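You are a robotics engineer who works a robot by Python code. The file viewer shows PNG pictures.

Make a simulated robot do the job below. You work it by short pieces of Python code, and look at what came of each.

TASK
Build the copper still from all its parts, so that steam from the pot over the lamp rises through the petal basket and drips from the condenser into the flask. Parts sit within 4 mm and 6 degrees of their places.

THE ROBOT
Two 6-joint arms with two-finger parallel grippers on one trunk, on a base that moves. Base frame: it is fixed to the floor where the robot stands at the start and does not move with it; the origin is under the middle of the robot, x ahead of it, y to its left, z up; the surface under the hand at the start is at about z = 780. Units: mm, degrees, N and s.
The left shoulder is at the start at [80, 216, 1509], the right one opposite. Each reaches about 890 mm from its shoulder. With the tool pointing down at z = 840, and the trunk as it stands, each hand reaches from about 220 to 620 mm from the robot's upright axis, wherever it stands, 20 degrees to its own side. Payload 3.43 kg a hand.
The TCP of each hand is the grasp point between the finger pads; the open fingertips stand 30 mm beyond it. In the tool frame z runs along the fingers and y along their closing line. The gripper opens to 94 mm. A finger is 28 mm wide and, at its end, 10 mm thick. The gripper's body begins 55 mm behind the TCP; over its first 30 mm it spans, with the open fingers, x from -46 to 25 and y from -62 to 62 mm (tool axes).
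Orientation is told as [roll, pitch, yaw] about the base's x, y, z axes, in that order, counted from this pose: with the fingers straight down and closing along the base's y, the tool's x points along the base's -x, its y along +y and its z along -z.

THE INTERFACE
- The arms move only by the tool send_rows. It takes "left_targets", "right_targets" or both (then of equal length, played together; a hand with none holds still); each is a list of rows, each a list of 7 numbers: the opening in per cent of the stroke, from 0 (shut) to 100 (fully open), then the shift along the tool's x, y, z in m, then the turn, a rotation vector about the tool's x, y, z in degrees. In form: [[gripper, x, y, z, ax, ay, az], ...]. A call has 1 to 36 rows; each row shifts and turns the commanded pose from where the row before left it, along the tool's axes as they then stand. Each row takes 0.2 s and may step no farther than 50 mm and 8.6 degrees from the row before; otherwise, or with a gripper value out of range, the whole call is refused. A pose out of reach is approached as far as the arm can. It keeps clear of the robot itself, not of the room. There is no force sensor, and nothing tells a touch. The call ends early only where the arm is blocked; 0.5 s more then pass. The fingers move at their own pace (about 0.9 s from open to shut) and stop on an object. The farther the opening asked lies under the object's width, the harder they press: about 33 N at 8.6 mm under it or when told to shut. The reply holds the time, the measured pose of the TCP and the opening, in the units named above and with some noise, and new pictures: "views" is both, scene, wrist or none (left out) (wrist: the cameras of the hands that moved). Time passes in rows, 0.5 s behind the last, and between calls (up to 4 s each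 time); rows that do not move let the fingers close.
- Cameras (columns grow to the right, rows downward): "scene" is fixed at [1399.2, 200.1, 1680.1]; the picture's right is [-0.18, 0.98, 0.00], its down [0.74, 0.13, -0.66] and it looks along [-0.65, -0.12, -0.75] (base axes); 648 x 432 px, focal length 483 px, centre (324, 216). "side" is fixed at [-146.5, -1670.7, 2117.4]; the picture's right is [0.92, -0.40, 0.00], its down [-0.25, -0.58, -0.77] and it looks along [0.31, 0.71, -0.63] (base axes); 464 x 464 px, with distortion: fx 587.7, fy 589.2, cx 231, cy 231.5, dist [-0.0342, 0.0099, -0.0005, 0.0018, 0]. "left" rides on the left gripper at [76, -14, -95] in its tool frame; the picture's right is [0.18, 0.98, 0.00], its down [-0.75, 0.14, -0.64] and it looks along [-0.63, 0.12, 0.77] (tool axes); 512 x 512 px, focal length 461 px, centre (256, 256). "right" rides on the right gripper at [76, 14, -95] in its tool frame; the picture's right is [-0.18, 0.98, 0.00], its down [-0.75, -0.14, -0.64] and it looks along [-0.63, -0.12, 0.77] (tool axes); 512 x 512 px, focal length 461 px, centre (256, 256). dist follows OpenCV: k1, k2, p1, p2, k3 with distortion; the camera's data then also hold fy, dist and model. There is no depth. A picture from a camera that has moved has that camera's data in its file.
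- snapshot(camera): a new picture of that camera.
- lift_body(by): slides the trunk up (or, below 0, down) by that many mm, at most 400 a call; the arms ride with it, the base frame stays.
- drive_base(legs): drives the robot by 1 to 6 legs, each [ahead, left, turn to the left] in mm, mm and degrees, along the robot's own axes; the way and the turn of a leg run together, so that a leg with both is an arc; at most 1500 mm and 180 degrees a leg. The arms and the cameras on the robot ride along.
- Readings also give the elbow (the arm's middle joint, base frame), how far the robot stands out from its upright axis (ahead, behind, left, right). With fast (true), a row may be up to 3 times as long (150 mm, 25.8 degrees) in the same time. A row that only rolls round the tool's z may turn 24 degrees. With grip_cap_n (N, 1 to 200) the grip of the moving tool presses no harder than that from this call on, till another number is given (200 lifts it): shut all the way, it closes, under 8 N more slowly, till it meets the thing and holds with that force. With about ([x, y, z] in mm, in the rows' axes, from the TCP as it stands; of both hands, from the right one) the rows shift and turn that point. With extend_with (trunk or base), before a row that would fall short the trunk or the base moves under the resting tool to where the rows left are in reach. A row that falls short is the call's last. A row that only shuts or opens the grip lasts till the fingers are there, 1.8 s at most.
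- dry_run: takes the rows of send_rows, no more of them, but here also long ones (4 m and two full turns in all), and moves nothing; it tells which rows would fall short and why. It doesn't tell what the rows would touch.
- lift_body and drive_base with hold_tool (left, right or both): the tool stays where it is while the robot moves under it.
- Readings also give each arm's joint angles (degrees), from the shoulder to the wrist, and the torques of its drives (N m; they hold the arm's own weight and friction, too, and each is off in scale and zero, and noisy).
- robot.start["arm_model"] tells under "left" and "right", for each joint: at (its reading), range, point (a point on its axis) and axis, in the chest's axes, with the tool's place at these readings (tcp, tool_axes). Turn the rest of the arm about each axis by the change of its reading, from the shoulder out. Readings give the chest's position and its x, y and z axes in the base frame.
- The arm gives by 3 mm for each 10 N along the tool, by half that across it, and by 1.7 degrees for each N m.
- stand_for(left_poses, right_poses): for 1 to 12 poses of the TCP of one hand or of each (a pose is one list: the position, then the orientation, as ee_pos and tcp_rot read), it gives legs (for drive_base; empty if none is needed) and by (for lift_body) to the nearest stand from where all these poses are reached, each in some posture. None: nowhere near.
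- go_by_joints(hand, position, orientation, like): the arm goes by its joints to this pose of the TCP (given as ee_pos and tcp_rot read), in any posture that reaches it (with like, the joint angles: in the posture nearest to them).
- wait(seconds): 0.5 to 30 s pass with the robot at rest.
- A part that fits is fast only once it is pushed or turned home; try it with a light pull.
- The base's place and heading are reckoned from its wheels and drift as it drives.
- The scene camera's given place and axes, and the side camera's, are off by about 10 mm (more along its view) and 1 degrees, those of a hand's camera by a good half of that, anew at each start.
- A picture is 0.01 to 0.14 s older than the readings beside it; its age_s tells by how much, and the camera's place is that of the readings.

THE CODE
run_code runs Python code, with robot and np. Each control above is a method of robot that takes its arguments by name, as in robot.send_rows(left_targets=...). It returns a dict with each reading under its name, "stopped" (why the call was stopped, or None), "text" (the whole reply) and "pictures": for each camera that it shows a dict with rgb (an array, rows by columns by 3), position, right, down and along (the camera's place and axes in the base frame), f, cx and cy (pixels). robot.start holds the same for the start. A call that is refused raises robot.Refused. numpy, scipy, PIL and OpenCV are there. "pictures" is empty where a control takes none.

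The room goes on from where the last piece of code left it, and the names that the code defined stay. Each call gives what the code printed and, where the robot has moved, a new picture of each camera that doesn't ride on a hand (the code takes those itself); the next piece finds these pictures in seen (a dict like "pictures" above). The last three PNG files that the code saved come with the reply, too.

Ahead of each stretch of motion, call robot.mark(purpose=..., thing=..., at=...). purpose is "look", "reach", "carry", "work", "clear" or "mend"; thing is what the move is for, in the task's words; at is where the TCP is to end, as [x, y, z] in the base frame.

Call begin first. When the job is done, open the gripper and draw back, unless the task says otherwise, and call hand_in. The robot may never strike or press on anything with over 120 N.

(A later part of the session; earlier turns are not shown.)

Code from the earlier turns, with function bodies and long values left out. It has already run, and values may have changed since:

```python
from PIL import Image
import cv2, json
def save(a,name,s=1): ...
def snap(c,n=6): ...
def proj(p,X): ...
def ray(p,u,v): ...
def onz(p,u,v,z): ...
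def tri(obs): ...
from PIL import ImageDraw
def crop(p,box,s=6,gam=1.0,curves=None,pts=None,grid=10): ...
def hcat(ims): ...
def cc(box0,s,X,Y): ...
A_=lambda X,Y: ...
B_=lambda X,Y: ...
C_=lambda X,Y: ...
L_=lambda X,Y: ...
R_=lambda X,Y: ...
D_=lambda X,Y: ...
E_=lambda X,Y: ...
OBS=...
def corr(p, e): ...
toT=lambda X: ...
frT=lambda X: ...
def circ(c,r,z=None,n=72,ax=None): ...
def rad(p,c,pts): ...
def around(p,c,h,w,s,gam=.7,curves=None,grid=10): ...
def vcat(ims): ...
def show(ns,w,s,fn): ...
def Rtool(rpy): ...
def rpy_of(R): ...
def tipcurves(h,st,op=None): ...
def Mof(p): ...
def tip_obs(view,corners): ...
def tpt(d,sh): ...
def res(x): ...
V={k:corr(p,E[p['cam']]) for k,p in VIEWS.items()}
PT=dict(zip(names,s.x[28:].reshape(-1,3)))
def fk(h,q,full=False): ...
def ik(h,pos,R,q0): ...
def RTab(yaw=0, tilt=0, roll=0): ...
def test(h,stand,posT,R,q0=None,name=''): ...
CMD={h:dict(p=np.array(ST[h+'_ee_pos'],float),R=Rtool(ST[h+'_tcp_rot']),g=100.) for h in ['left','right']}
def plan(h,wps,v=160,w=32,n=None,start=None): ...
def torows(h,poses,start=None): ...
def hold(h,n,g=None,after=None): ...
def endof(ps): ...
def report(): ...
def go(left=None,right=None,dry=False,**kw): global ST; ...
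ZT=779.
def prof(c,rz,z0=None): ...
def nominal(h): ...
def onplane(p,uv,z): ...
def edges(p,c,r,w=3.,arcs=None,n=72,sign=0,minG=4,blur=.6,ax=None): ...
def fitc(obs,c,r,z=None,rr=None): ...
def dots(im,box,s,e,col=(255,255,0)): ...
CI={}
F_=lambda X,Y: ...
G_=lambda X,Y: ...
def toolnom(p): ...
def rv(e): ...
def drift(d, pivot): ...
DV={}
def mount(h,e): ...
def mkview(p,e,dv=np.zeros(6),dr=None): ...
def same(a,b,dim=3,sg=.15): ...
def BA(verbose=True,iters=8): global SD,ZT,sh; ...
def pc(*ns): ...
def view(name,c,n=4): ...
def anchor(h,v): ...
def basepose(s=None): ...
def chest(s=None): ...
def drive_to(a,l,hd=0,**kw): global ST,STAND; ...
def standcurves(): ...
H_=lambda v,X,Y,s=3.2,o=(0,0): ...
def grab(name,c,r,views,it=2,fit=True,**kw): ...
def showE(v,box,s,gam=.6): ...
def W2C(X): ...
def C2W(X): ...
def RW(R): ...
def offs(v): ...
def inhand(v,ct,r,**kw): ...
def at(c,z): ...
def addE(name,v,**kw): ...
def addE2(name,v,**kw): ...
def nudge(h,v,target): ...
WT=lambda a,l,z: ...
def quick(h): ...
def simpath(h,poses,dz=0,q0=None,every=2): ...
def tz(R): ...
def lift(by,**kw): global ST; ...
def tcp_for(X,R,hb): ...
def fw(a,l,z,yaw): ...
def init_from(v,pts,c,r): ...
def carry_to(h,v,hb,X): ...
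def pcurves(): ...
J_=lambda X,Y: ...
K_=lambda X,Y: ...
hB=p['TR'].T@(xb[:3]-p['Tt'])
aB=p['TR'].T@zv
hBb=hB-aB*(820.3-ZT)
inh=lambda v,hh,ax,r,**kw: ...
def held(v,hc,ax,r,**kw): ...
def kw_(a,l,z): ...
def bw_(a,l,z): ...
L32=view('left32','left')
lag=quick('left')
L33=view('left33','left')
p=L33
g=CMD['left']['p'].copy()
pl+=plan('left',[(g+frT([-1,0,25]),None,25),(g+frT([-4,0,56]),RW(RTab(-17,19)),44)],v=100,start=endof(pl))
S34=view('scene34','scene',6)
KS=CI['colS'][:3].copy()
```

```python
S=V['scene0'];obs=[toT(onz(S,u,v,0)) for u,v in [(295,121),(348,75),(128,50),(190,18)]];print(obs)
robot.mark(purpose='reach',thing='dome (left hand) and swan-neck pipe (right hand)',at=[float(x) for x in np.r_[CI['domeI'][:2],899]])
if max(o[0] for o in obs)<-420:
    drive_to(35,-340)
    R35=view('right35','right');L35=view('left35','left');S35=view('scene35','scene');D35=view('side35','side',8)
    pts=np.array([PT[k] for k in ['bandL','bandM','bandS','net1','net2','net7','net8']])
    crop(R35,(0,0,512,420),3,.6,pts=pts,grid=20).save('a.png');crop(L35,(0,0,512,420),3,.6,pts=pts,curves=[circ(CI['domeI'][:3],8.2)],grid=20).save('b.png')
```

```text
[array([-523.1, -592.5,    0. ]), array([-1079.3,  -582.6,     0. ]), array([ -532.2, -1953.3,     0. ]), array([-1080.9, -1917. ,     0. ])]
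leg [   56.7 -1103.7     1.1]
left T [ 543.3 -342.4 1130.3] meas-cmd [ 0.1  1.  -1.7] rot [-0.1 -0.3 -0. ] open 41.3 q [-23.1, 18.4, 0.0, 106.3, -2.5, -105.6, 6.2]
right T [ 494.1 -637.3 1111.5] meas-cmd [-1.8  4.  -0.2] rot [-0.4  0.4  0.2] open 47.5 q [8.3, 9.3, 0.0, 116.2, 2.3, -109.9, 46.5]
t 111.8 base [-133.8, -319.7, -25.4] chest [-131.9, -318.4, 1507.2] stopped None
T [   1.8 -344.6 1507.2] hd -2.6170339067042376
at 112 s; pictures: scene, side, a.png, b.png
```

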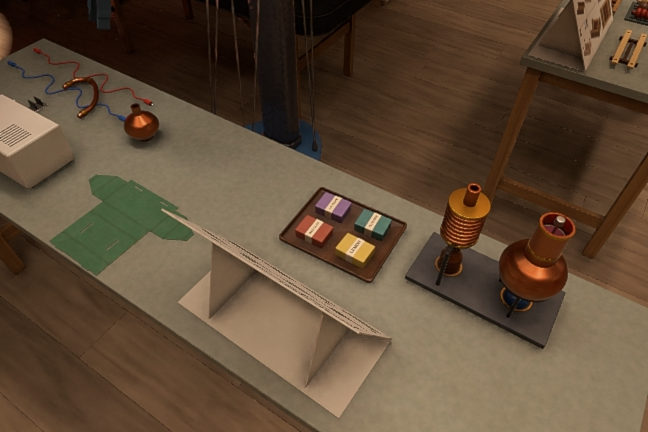

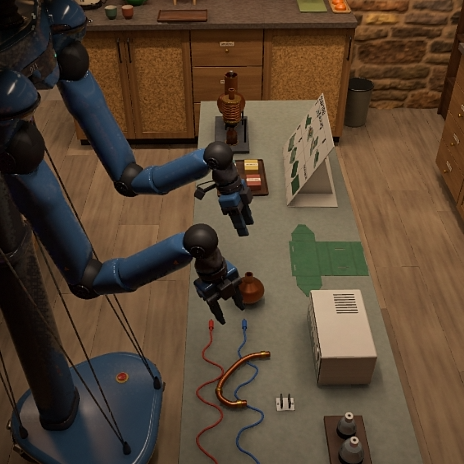

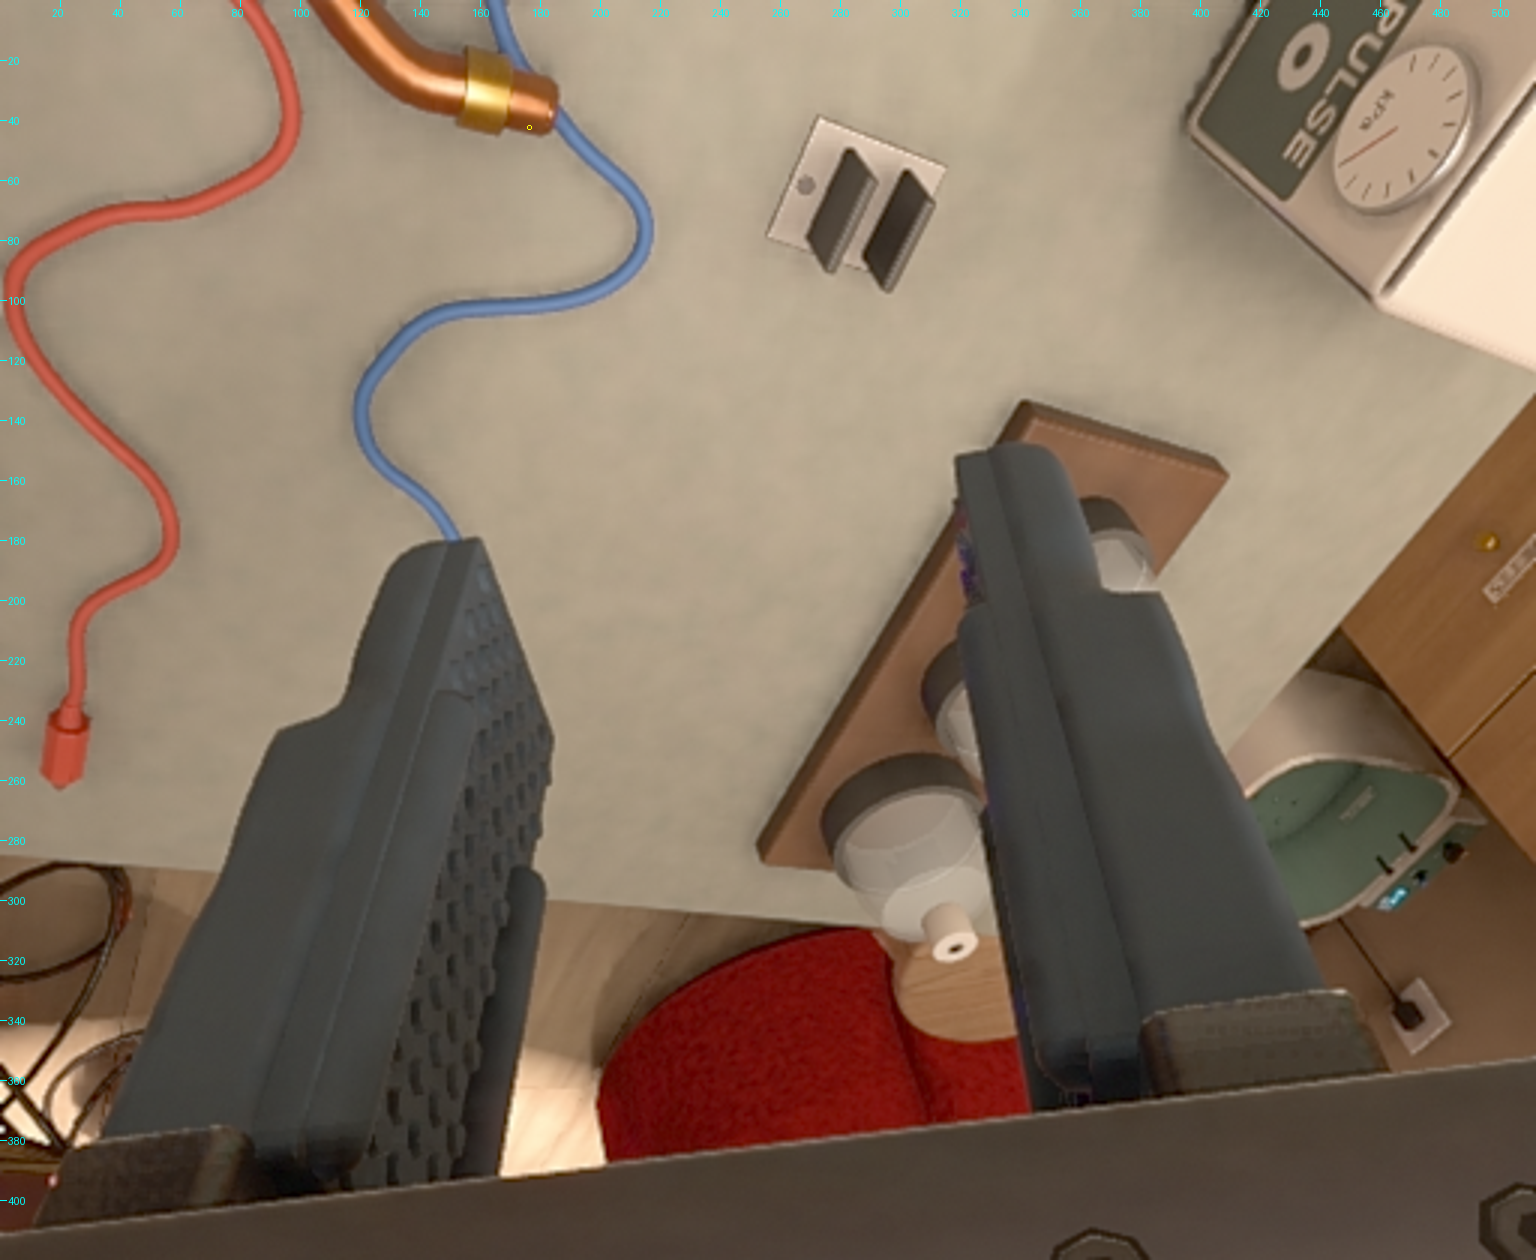

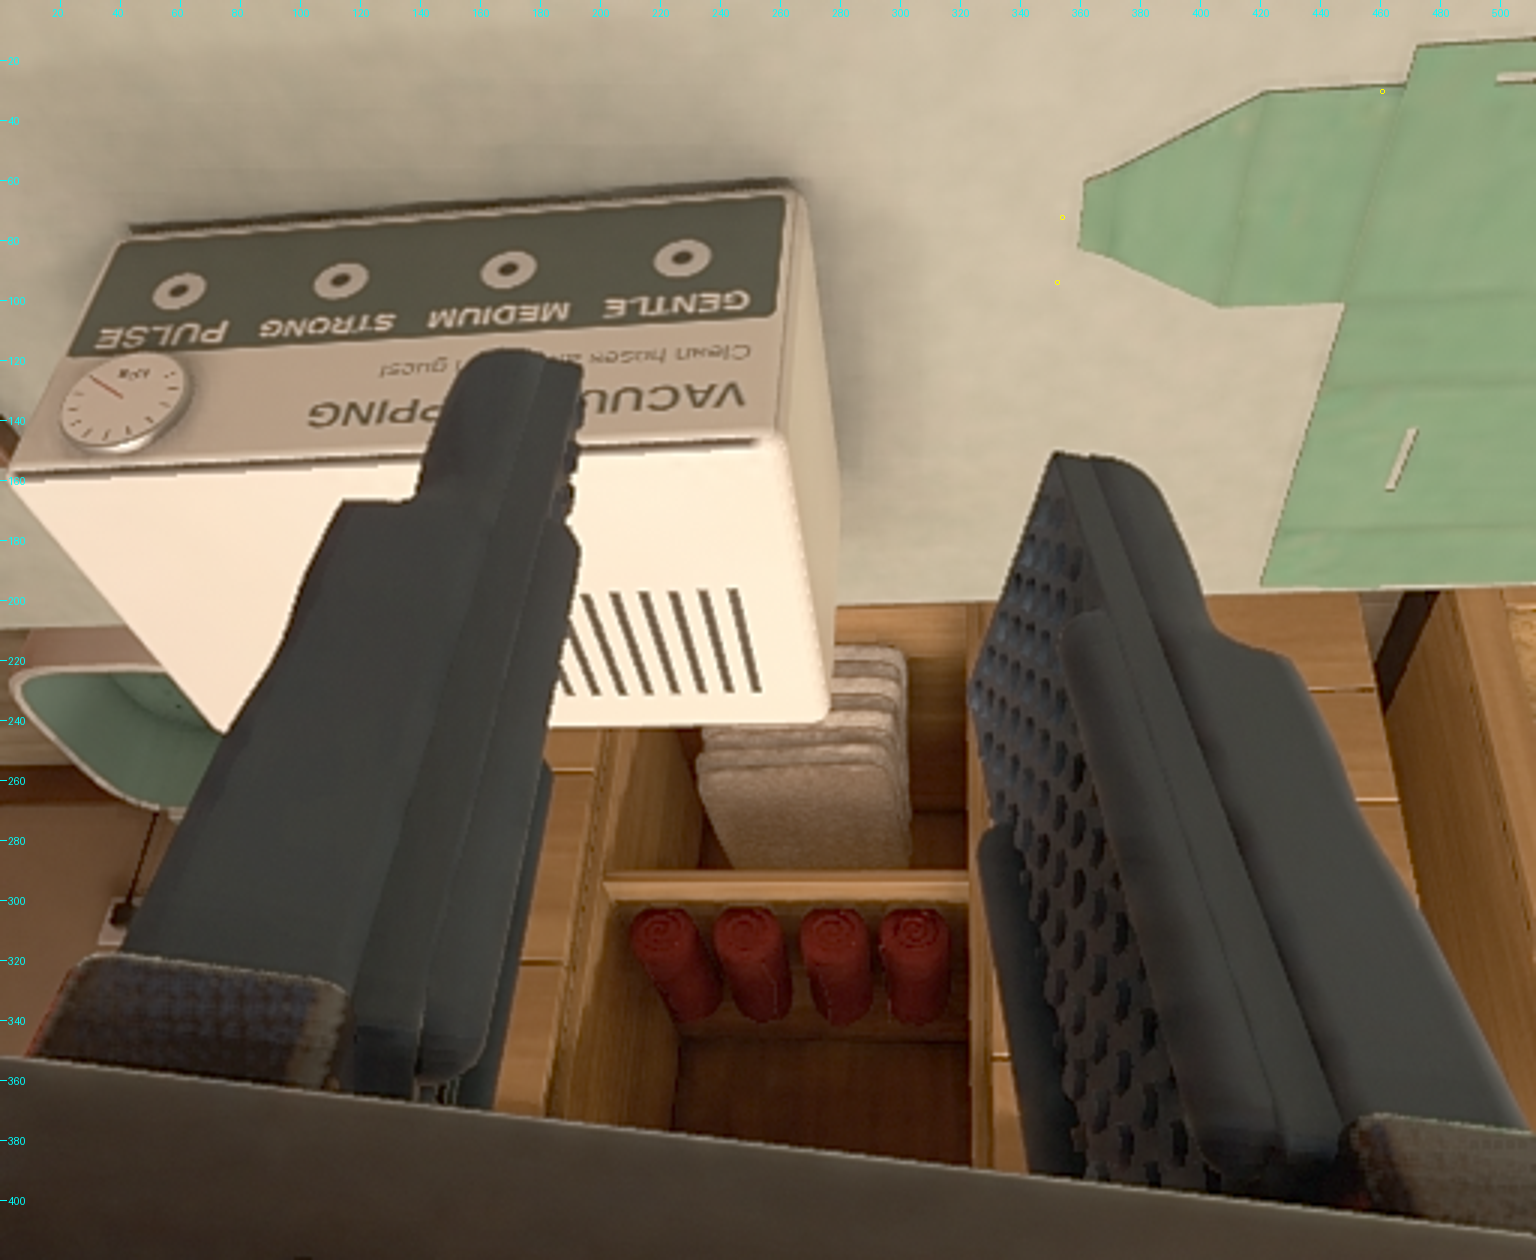

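```python
M_=lambda X,Y:H_('left35',X,Y,3)
OBS['net2'].append(M_(1418,45));OBS['net7'].append(M_(1086,180));OBS['net8'].append(M_(1078,248));OBS['bandS'].append(H_('right35',486,91,3))
OBS['sock1']=[M_(682,258),J_(568,448)];OBS['sock2']=[M_(509,269),J_(416,473)];OBS['sock4']=[M_(178,290),J_(121,521),H_('right35',1304,57,3)];OBS['gauge']=[M_(123,398),J_(97,641),H_('right35',1397,130,3)]
OBS['clip']=[H_('right35',766,236,3),C_(642,1581)]
BA();pc('bandS','bandM','bandL','domeI')
CMD['right']['p']=CMD['right']['p']+frT([-1.5,3,0]);CMD['left']['p']=CMD['left']['p']+frT([0,0.5,-1])
RD=RTab(-27,28);DM=CI['domeI'][:3].copy();gD=DM-11*tz(RD)
RP=RTab(0,0,90)
pl=plan('left',[(W2C(gD-62*tz(RD)),RW(RD),50)],v=150)
pr=plan('right',[(W2C(np.r_[PT['bandM'][:2],890]),RW(RP),46)],v=150);pl=plan('left',[(W2C(gD-62*tz(RD)),RW(RD),50)],n=len(pr))
simpath('right',pr+plan('right',[(W2C(np.r_[PT['bandM'][:2],813]),None,46)],start=endof(pr)),every=30);simpath('left',pl,every=30)
t=robot.dry_run(left_targets=torows('left',pl),right_targets=torows('right',pr))['text'];print(t)
if 'every row' in t:
    go(pl,pr)
    R36=view('right36','right');L36=view('left36','left')
    pts=np.array([PT[k] for k in ['bandL','bandM','bandS','net1','net2','net7','net8']])
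    crop(R36,(0,0,512,420),3,.6,pts=pts,grid=20).save('a.png');crop(L36,(0,0,512,420),3,.6,pts=pts,curves=[circ(CI['domeI'][:3],8.2)],grid=20).save('b.png')
```

```text
scene [1.32, 1.53, -12.16, -0.22, 0.13, -0.04] [2.31, 2.26, 1.28, 0.11, 0.11, 0.07]
side [5.46, 0.07, 3.51, 0.09, -0.09, 0.36] [5.49, 5.26, 6.26, 0.14, 0.15, 0.16]
left [-2.79, 1.27, 14.41, 0.24, 0.17, -0.38] [0.21, 0.31, 0.64, 0.06, 0.07, 0.06]
right [2.6, -3.31, -2.48, 0.06, 0.23, 0.14] [0.23, 0.32, 0.69, 0.05, 0.06, 0.07]
zt 781.5 tip [13.5  0.7 29.7] drift {1: [2.26, 1.69, 0.06, 0.03, 0.01, 0.61], 2: [7.02, -3.36, 0.13, -0.01, -0.01, 0.44], 3: [2.37, -0.73, -0.13, 0.02, 0.01, 0.51], 4: [12.43, -12.97, -0.12, 0.0, 0.02, 0.58]} it 3
large [('tip:right1', 1.7)]
bandS [ 541.5 -689.2  794.2] sd [1.6 1.8 2. ]
bandM [ 490.7 -648.5  797.3] sd [2.  2.1 2.1]
bandL [ 613.3 -526.1  793. ] sd [1.3 1.5 1.5]
domeI [ 580.4 -299.7  888.8] r 8.19 sd [1.2 1.1 1.  0.1]
0 [ 493.8 -638.6 1105.9] [   8.6    8.7    0.   115.6    2.6 -108.9   47.4] err 0.0 dq 1 elb [ 160.8 -581.7 1154.9] wr [ 438.7 -636.5 1303.3]
14 [ 471.2 -646.2  813.2] [  9.   14.1   0.   55.2   0.1 -69.3  79. ] err 0.0 dq 2 elb [ 193.  -589.  1165.1] wr [ 471.2 -646.1 1018.2]
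0 [ 543.  -341.3 1126.3] [ -23.    17.8    0.   106.1   -2.3 -104.7    5.9] err 0.0 dq 1 elb [ 222.8 -196.5 1173.5] wr [ 479.1 -319.3 1319.8]
9 [ 534.1 -282.4  953.6] [-13.7   2.6   0.   91.9   5.7 -67.  -12.2] err 0.0 dq 1 elb [ 142.1 -148.2 1146.8] wr [ 448.8 -237.9 1134.5]
every row is in reach
left T [ 535.3 -283.4  955.1] meas-cmd [ 1.3 -1.   1.5] rot [-0.3 -0.3  0.2] open 52.1 q [-13.7, 2.7, 0.0, 91.9, 5.8, -66.7, -12.1]
right T [ 469.1 -647.6  890.9] meas-cmd [-2.1 -1.4  0.7] rot [-0.3  0.5  0.1] open 43.3 q [8.8, 9.1, 0.0, 76.9, -0.4, -86.3, 79.1]
t 114.6 base [-133.8, -319.8, -25.4] chest [-132.7, -318.7, 1506.7] stopped None
at 115 s; pictures: scene, side, a.png, b.png
```

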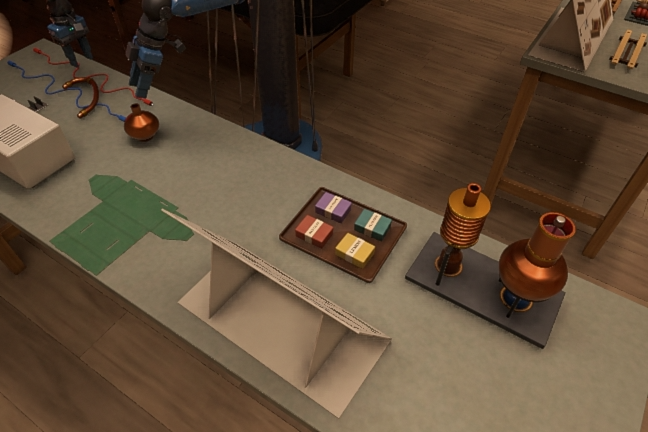

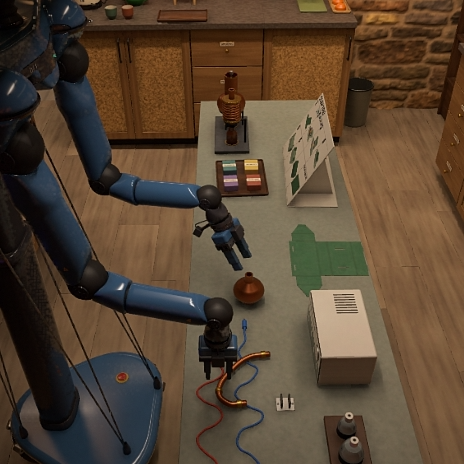

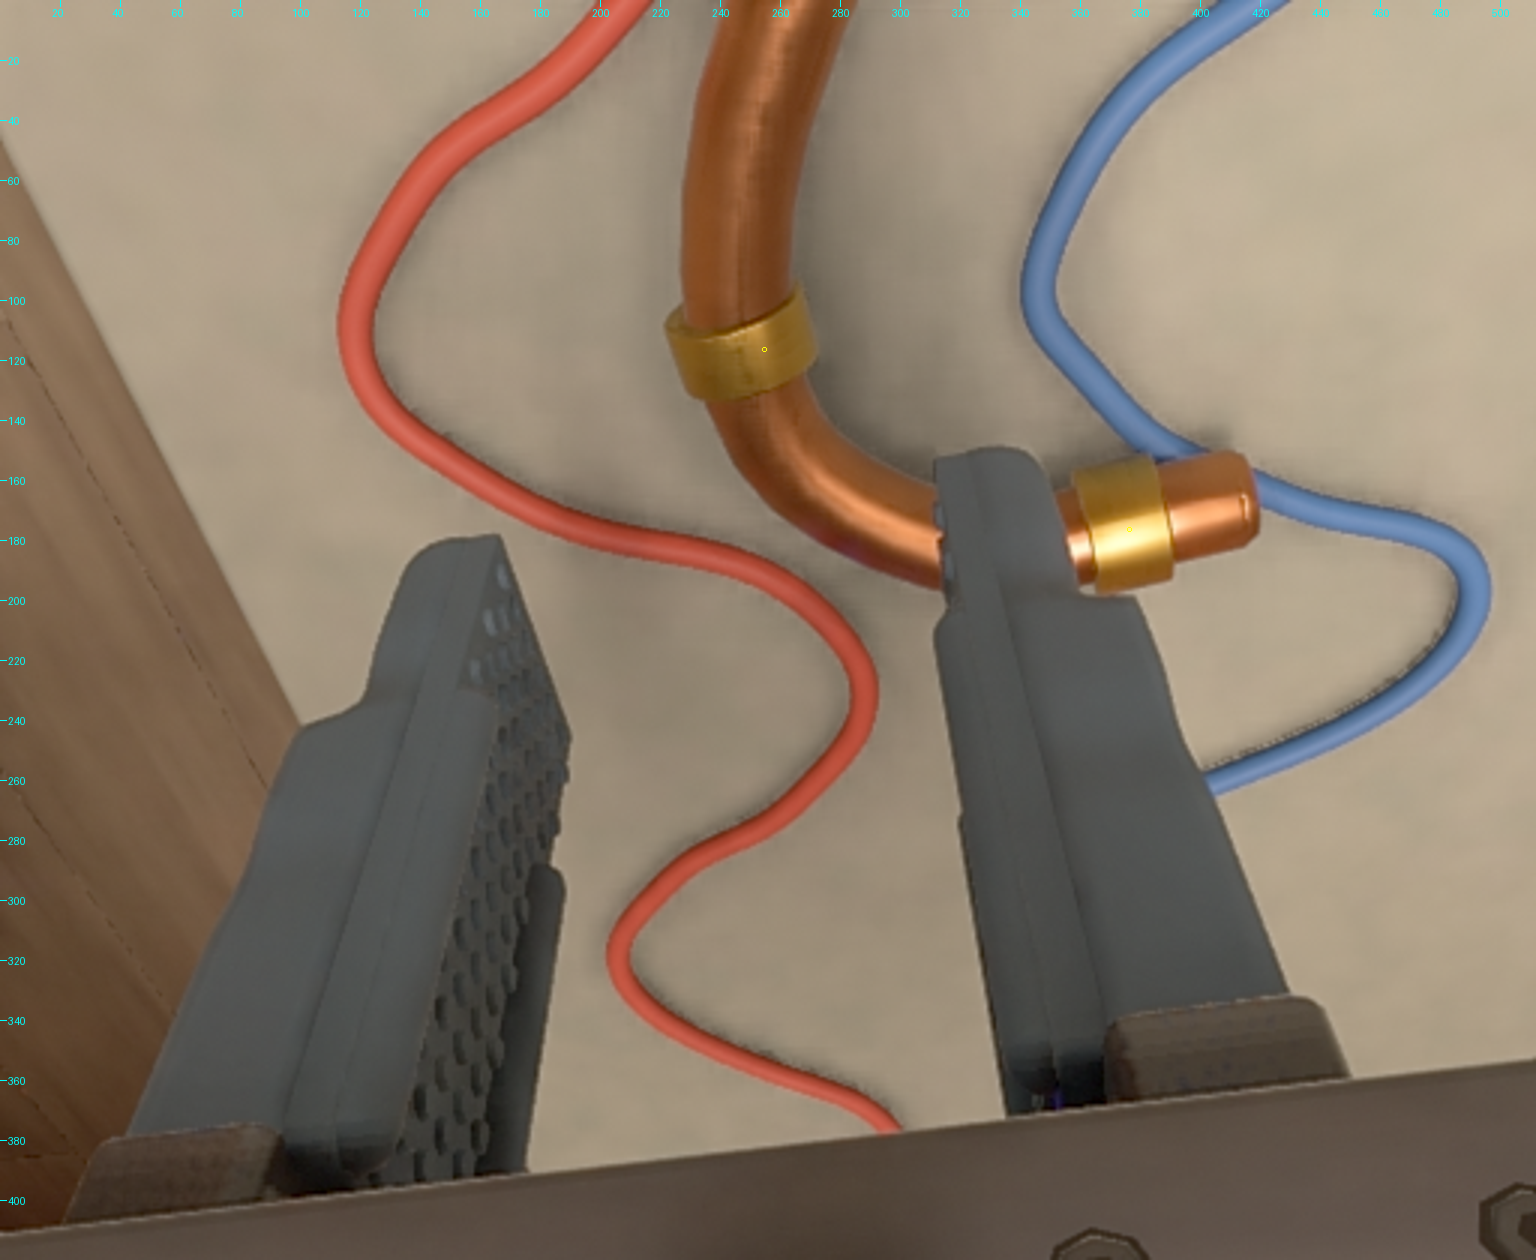

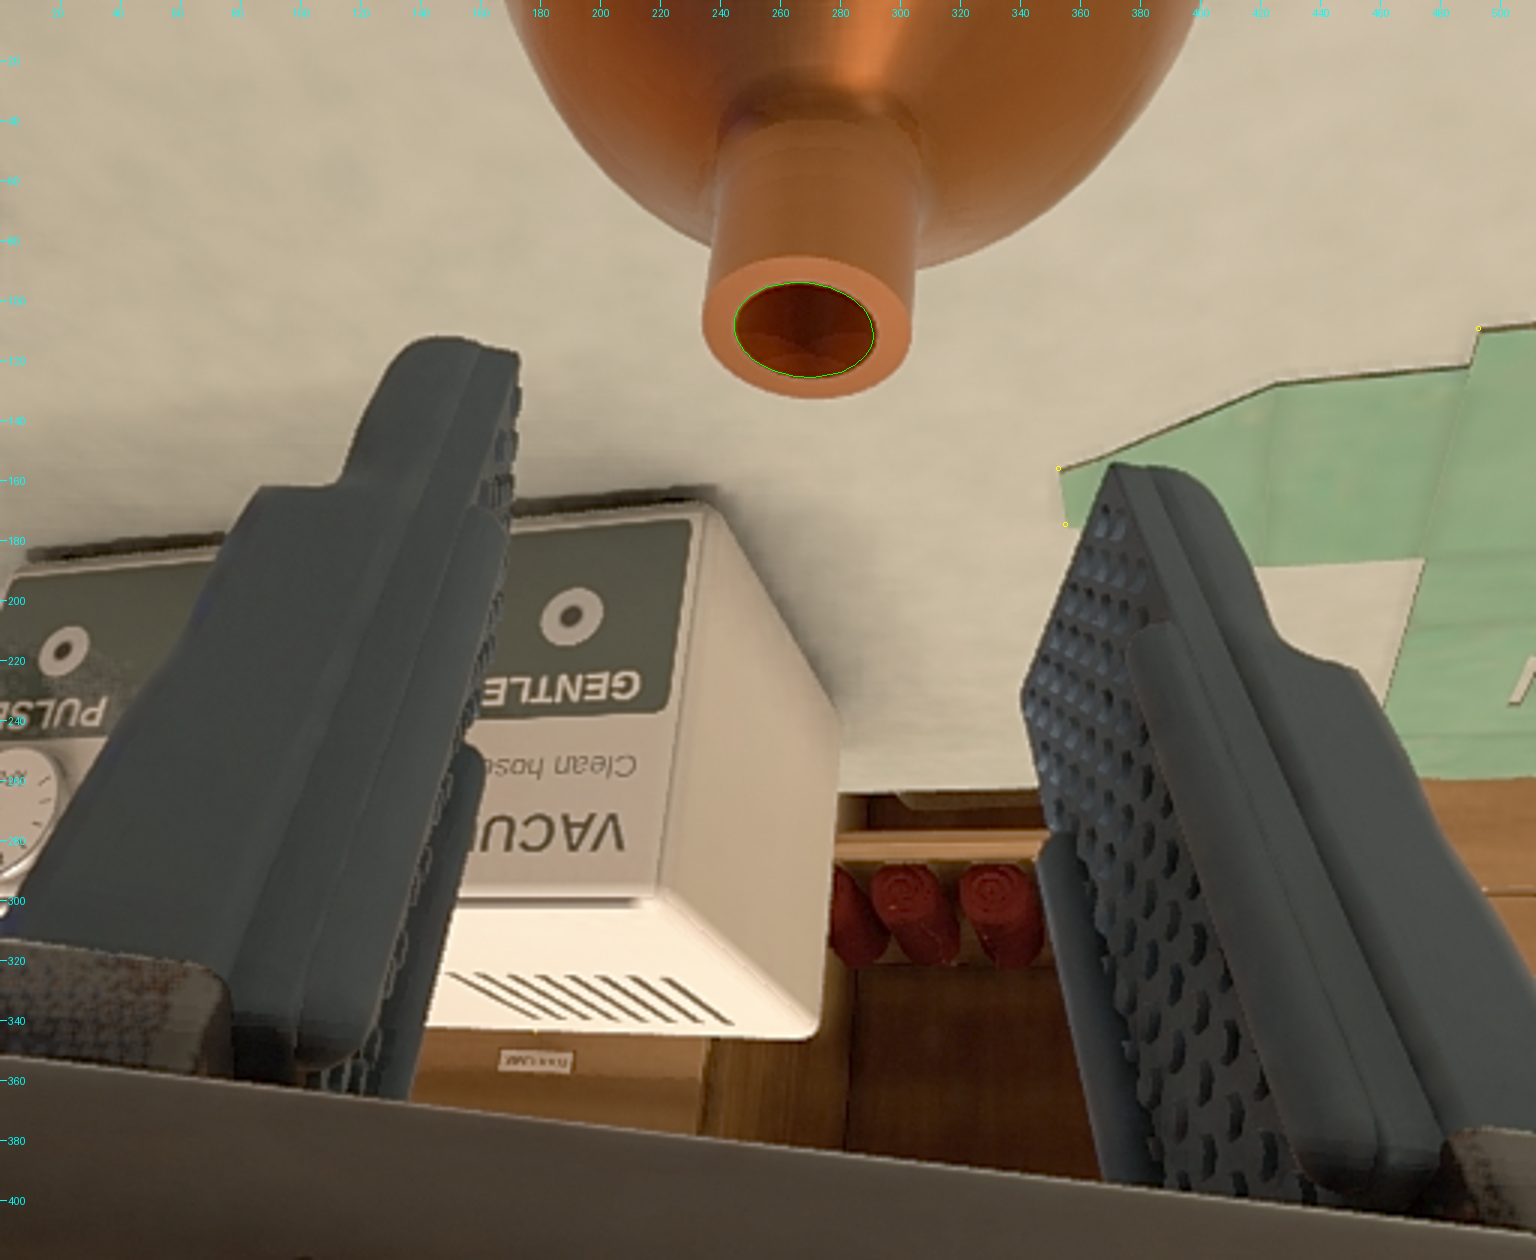

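```python
N_=lambda X,Y:H_('right36',X,Y,3)
OBS['bandM']=[N_(742,340),C_(237,1434)];OBS['bandS'].append(N_(1123,524))
OBS['tipS']=[N_(1255,498),H_('right35',557,108,3),C_(431,1526)]
OBS['tipL']=[J_(120,179),C_(594,1184),A_(229,452)]
OBS['net2'].append(H_('left36',1479,329,3));OBS['net7'].append(H_('left36',1059,470,3));OBS['sock1'].append(H_('left36',571,617,3));OBS['sock4'].append(H_('left36',63,650,3))
addE2('domeI','left36',sign=1,w=2)
BA();pc('bandS','tipS','bandM','bandL','tipL','domeI');print(DV['right36'],offs('right36'),offs('left36'))
def ortho(v,a0,a1,l0,l1,z,s=6,gam=.6):
    aa,ll=np.meshgrid(np.arange(a0,a1,1/s),np.arange(l1,l0,-1/s));X=frT(np.stack([aa.ravel(),ll.ravel(),np.full(aa.size,z)],1));uv=proj(V[v],X).reshape(aa.shape+(2,)).astype(np.float32)-.5
    im=cv2.remap((255*(np.clip(V[v]['rgb'],0,255)/255)**gam).astype(np.float32),uv[...,0],uv[...,1],cv2.INTER_CUBIC);im=Image.fromarray(np.clip(im,0,255).astype(np.uint8));d=ImageDraw.Draw(im)
    for a in range(a0,a1,10):d.line([((a-a0)*s,0),((a-a0)*s,im.height)],fill=(0,255,255) if a%50==0 else (90,140,140));d.text(((a-a0)*s+2,2),str(a),fill=(255,255,0))
    for l in range(l1,l0,-10):d.line([(0,(l1-l)*s),(im.width,(l1-l)*s)],fill=(0,255,255) if l%50==0 else (90,140,140));d.text((2,(l1-l)*s+2),str(l),fill=(255,255,0))
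    return im
ortho('right36',450,580,-720,-600,794,11).save('a.png')
hcat([ortho('side0',460,650,-720,-500,794,5),ortho('right22',560,650,-570,-490,793,9)]).save('b.png')
```

```text
None [ 580.6 -299.4  888.8] r 8.19 res 0.35 {'left36': 72}
scene [1.85, 0.99, -12.13, -0.24, 0.1, -0.05] [2.28, 2.21, 1.27, 0.11, 0.1, 0.07]
side [4.74, -0.9, 4.31, 0.07, -0.08, 0.38] [5.45, 5.16, 5.91, 0.14, 0.15, 0.16]
left [-2.81, 1.38, 14.22, 0.26, 0.17, -0.37] [0.2, 0.3, 0.59, 0.05, 0.07, 0.06]
right [2.62, -3.27, -2.74, 0.06, 0.23, 0.14] [0.22, 0.31, 0.62, 0.05, 0.06, 0.06]
zt 781.5 tip [13.5  0.7 29.7] drift {1: [2.24, 1.61, 0.01, 0.02, 0.01, 0.61], 2: [7.18, -2.94, 0.14, -0.02, -0.01, 0.4], 3: [2.39, -0.78, -0.12, 0.02, 0.01, 0.5], 4: [12.69, -13.17, -0.11, 0.02, 0.02, 0.56]} it 3
large [('tip:right1', 1.7)]
bandS [ 541.2 -689.   793.8] sd [1.5 1.6 1.7]
tipS [ 561.1 -687.3  794.6] sd [1.5 1.6 1.8]
bandM [ 488.2 -647.4  796.4] sd [1.6 1.6 2.2]
bandL [ 613.  -526.1  793.2] sd [1.3 1.5 1.3]
tipL [ 633.  -525.9  792.7] sd [1.3 1.5 1.3]
domeI [ 580.1 -299.5  889.2] r 8.26 sd [1.1 1.  0.8 0.1]
[ 0.2 -0.3  0.1 -0.  -0.   0. ] (array([-2.1, -0.9,  0.7]), array([-0.4,  0.5,  0.1])) (array([ 1.2, -2.1,  0.9]), array([-0.3, -0.3,  0.2]))
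at 115 s; pictures: a.png, b.png
```

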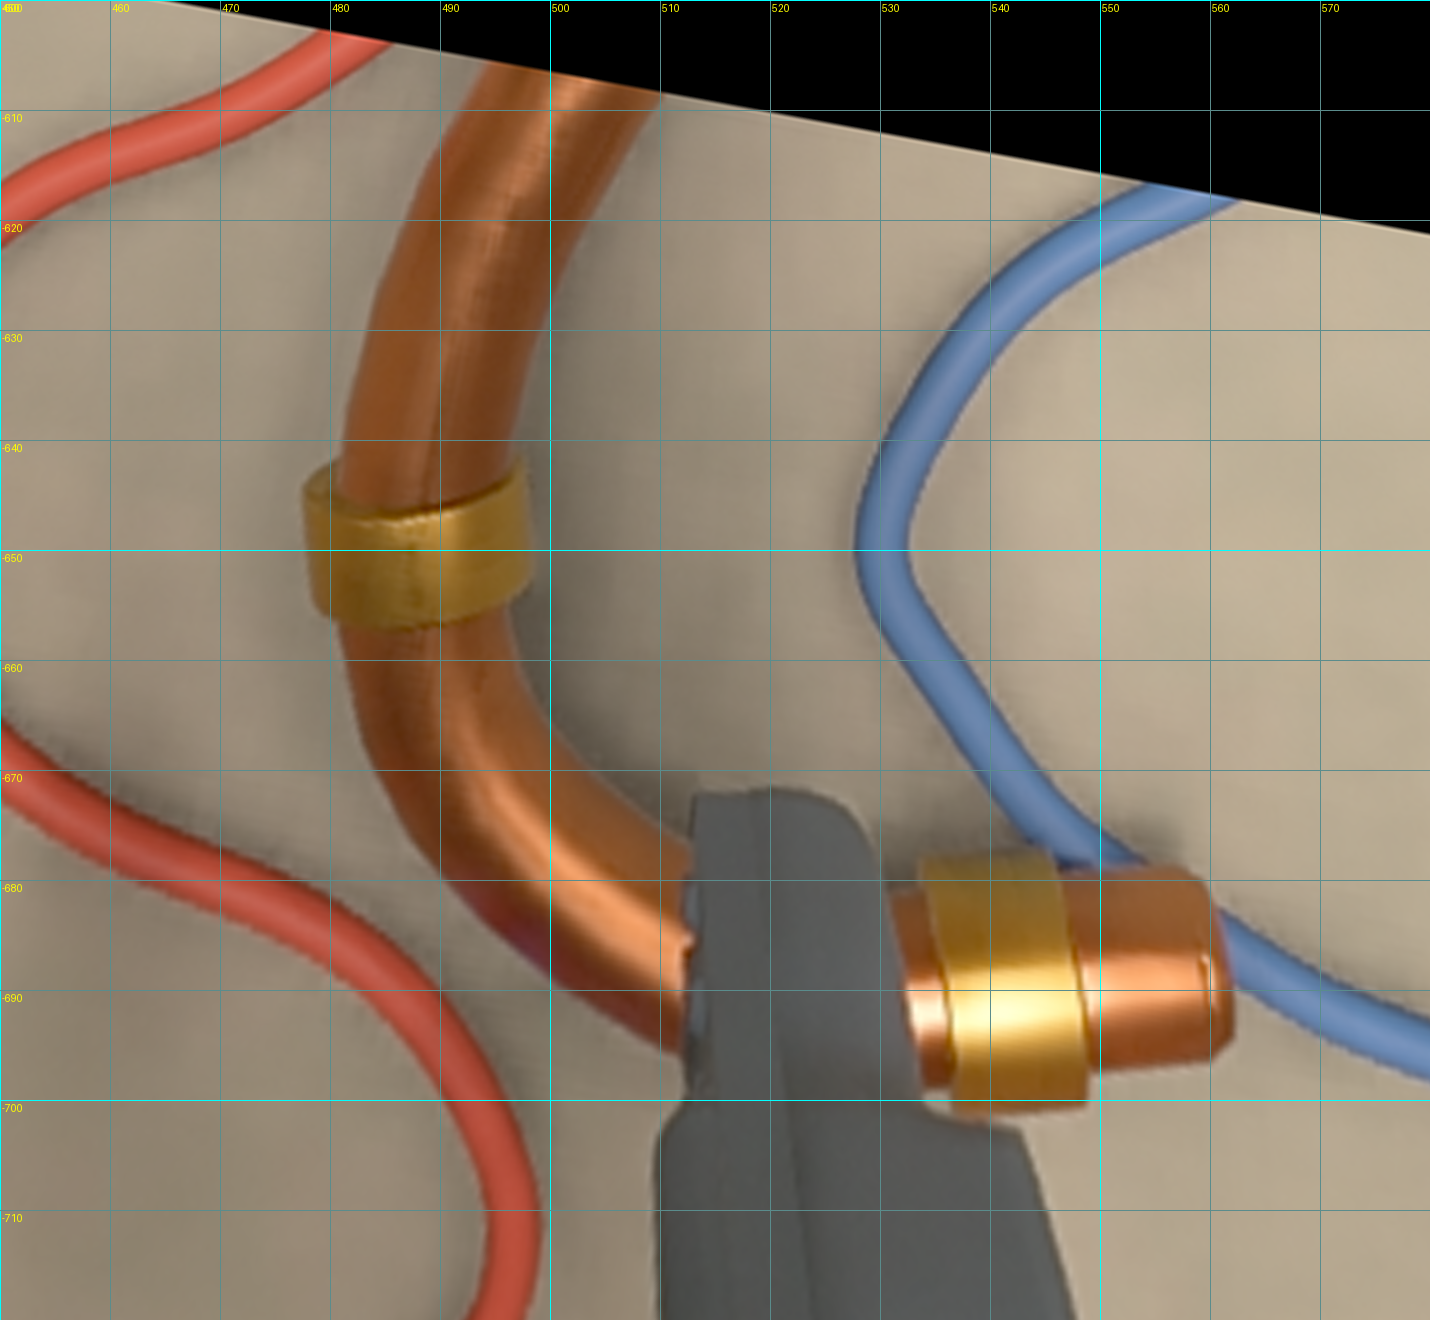

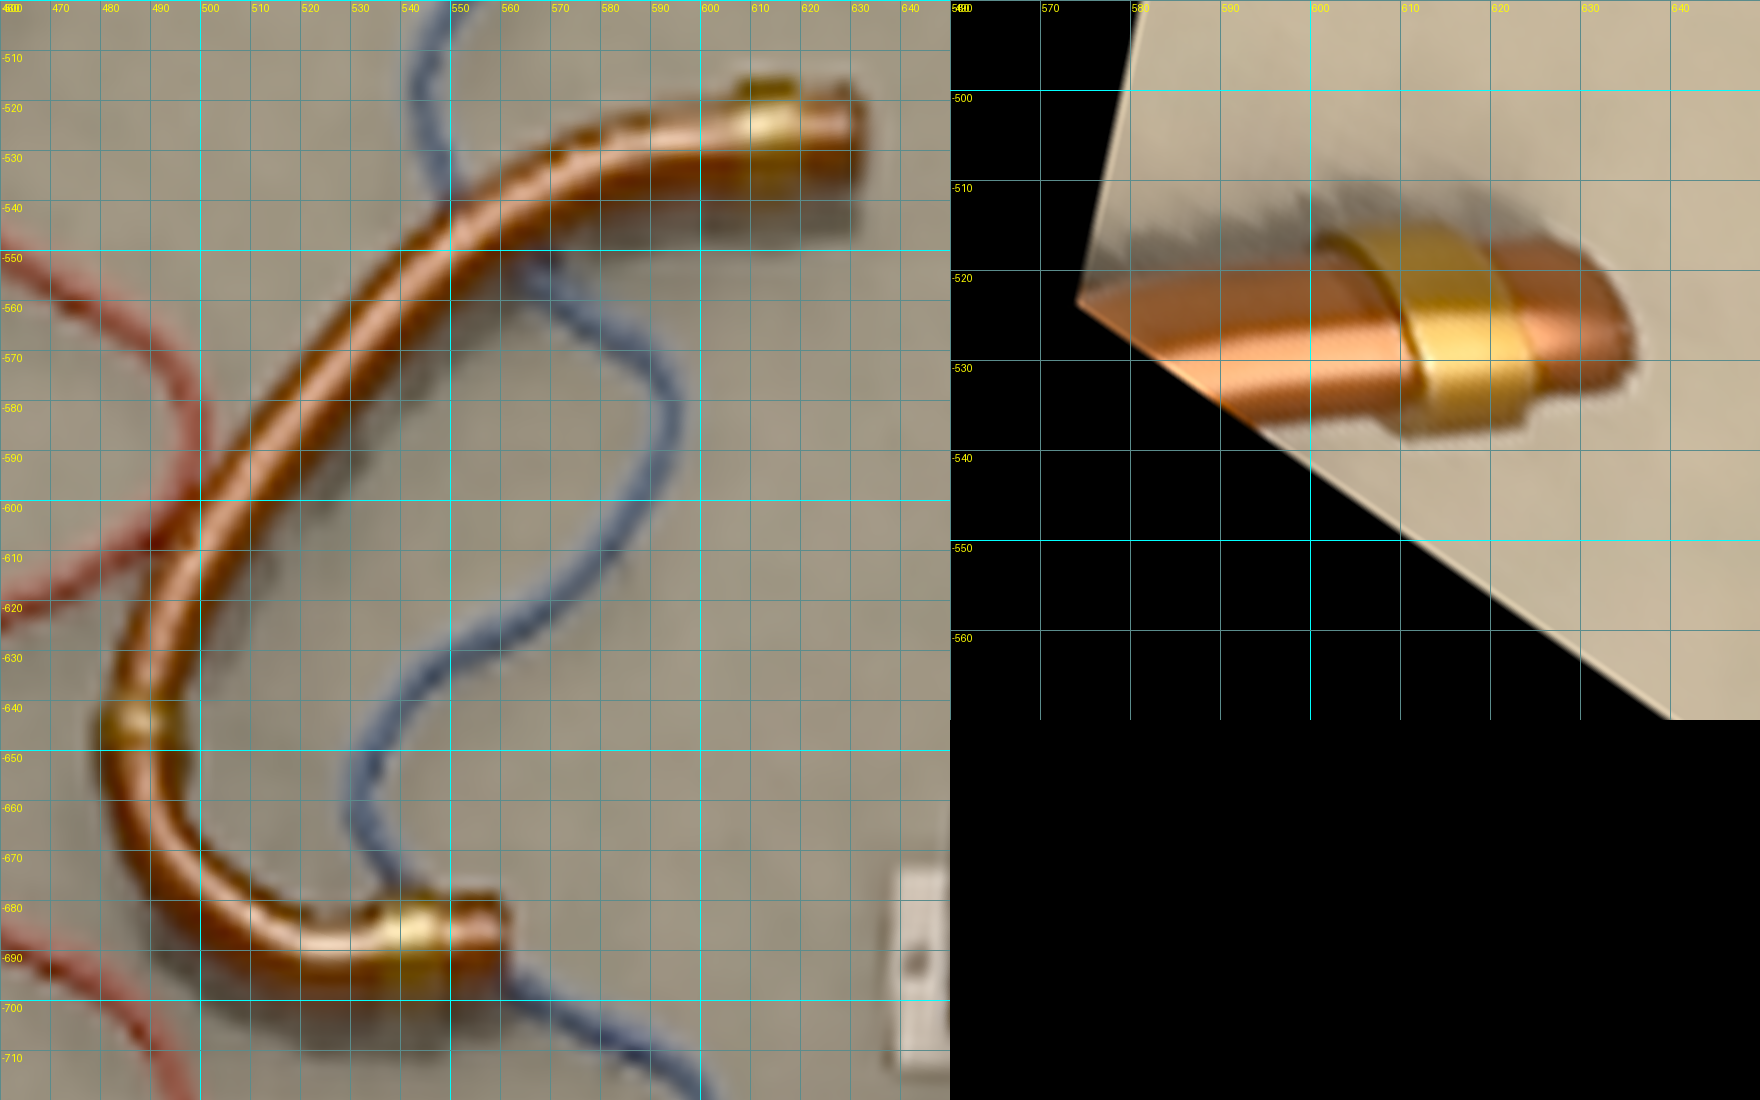

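```python
RP=RTab(5.9,0,90);DM=CI['domeI'][:3].copy();gD=DM-11*tz(RD)
gP=np.r_[PT['bandM'][:2],ZT+32.8]+frT([0,-.3,0])
gr=nudge('right','right36',gP);gl=nudge('left','left36',gD)
pr=plan('right',[(gr+[0,0,35],RW(RP),42),(gr,None,42)],v=65);pl=plan('left',[(gl,None,46)],n=len(pr))
pl+=hold('left',4,0,pl);pr+=hold('right',4,0,pr)
go(pl,pr)
R37=view('right37','right');L37=view('left37','left');D37=view('side37','side',8)
p=L37;x=grab(None,DM,8.26,{'left37':dict(sign=1,w=6)},it=3,rr=8.26);print('dome in hand',p['TR'].T@(x[:3]-p['Tt']),p['TR'].T@(DM-p['Tt']))
pts=np.array([PT[k] for k in ['bandL','bandM','bandS','tipS']])
crop(R37,(130,60,512,400),4,.6,pts=pts,grid=20).save('a.png');crop(L37,(60,0,460,340),3,.6,curves=[circ(x[:3],8.26),circ(DM,12.2)],grid=20).save('b.png')
ortho('side37',460,650,-720,-500,794,5).save('c.png')
```

```text
left T [ 559.3 -293.7  901.5] meas-cmd [ 1.3 -0.4  3.1] rot [-0.3 -0.4  0.2] open 24.3 q [-14.0, 8.1, 0.0, 75.5, 6.4, -55.8, -13.0]
right T [ 466.7 -646.3  813.7] meas-cmd [-3.9 -2.2 -0.3] rot [-0.   0.2  0.1] open 20.5 q [8.9, 13.5, 0.0, 56.3, -0.1, -70.1, 73.2]
t 117.8 base [-133.8, -319.8, -25.4] chest [-134.3, -319.1, 1506.9] stopped None
None [ 580.1 -298.6  888.6] r 8.26 res 0.11 {'left37': 65}
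dome in hand [ 0.9 -0.3 13.2] [ 0.3 -1.1 12.9]
at 118 s; pictures: scene, side, a.png, b.png, c.png
```

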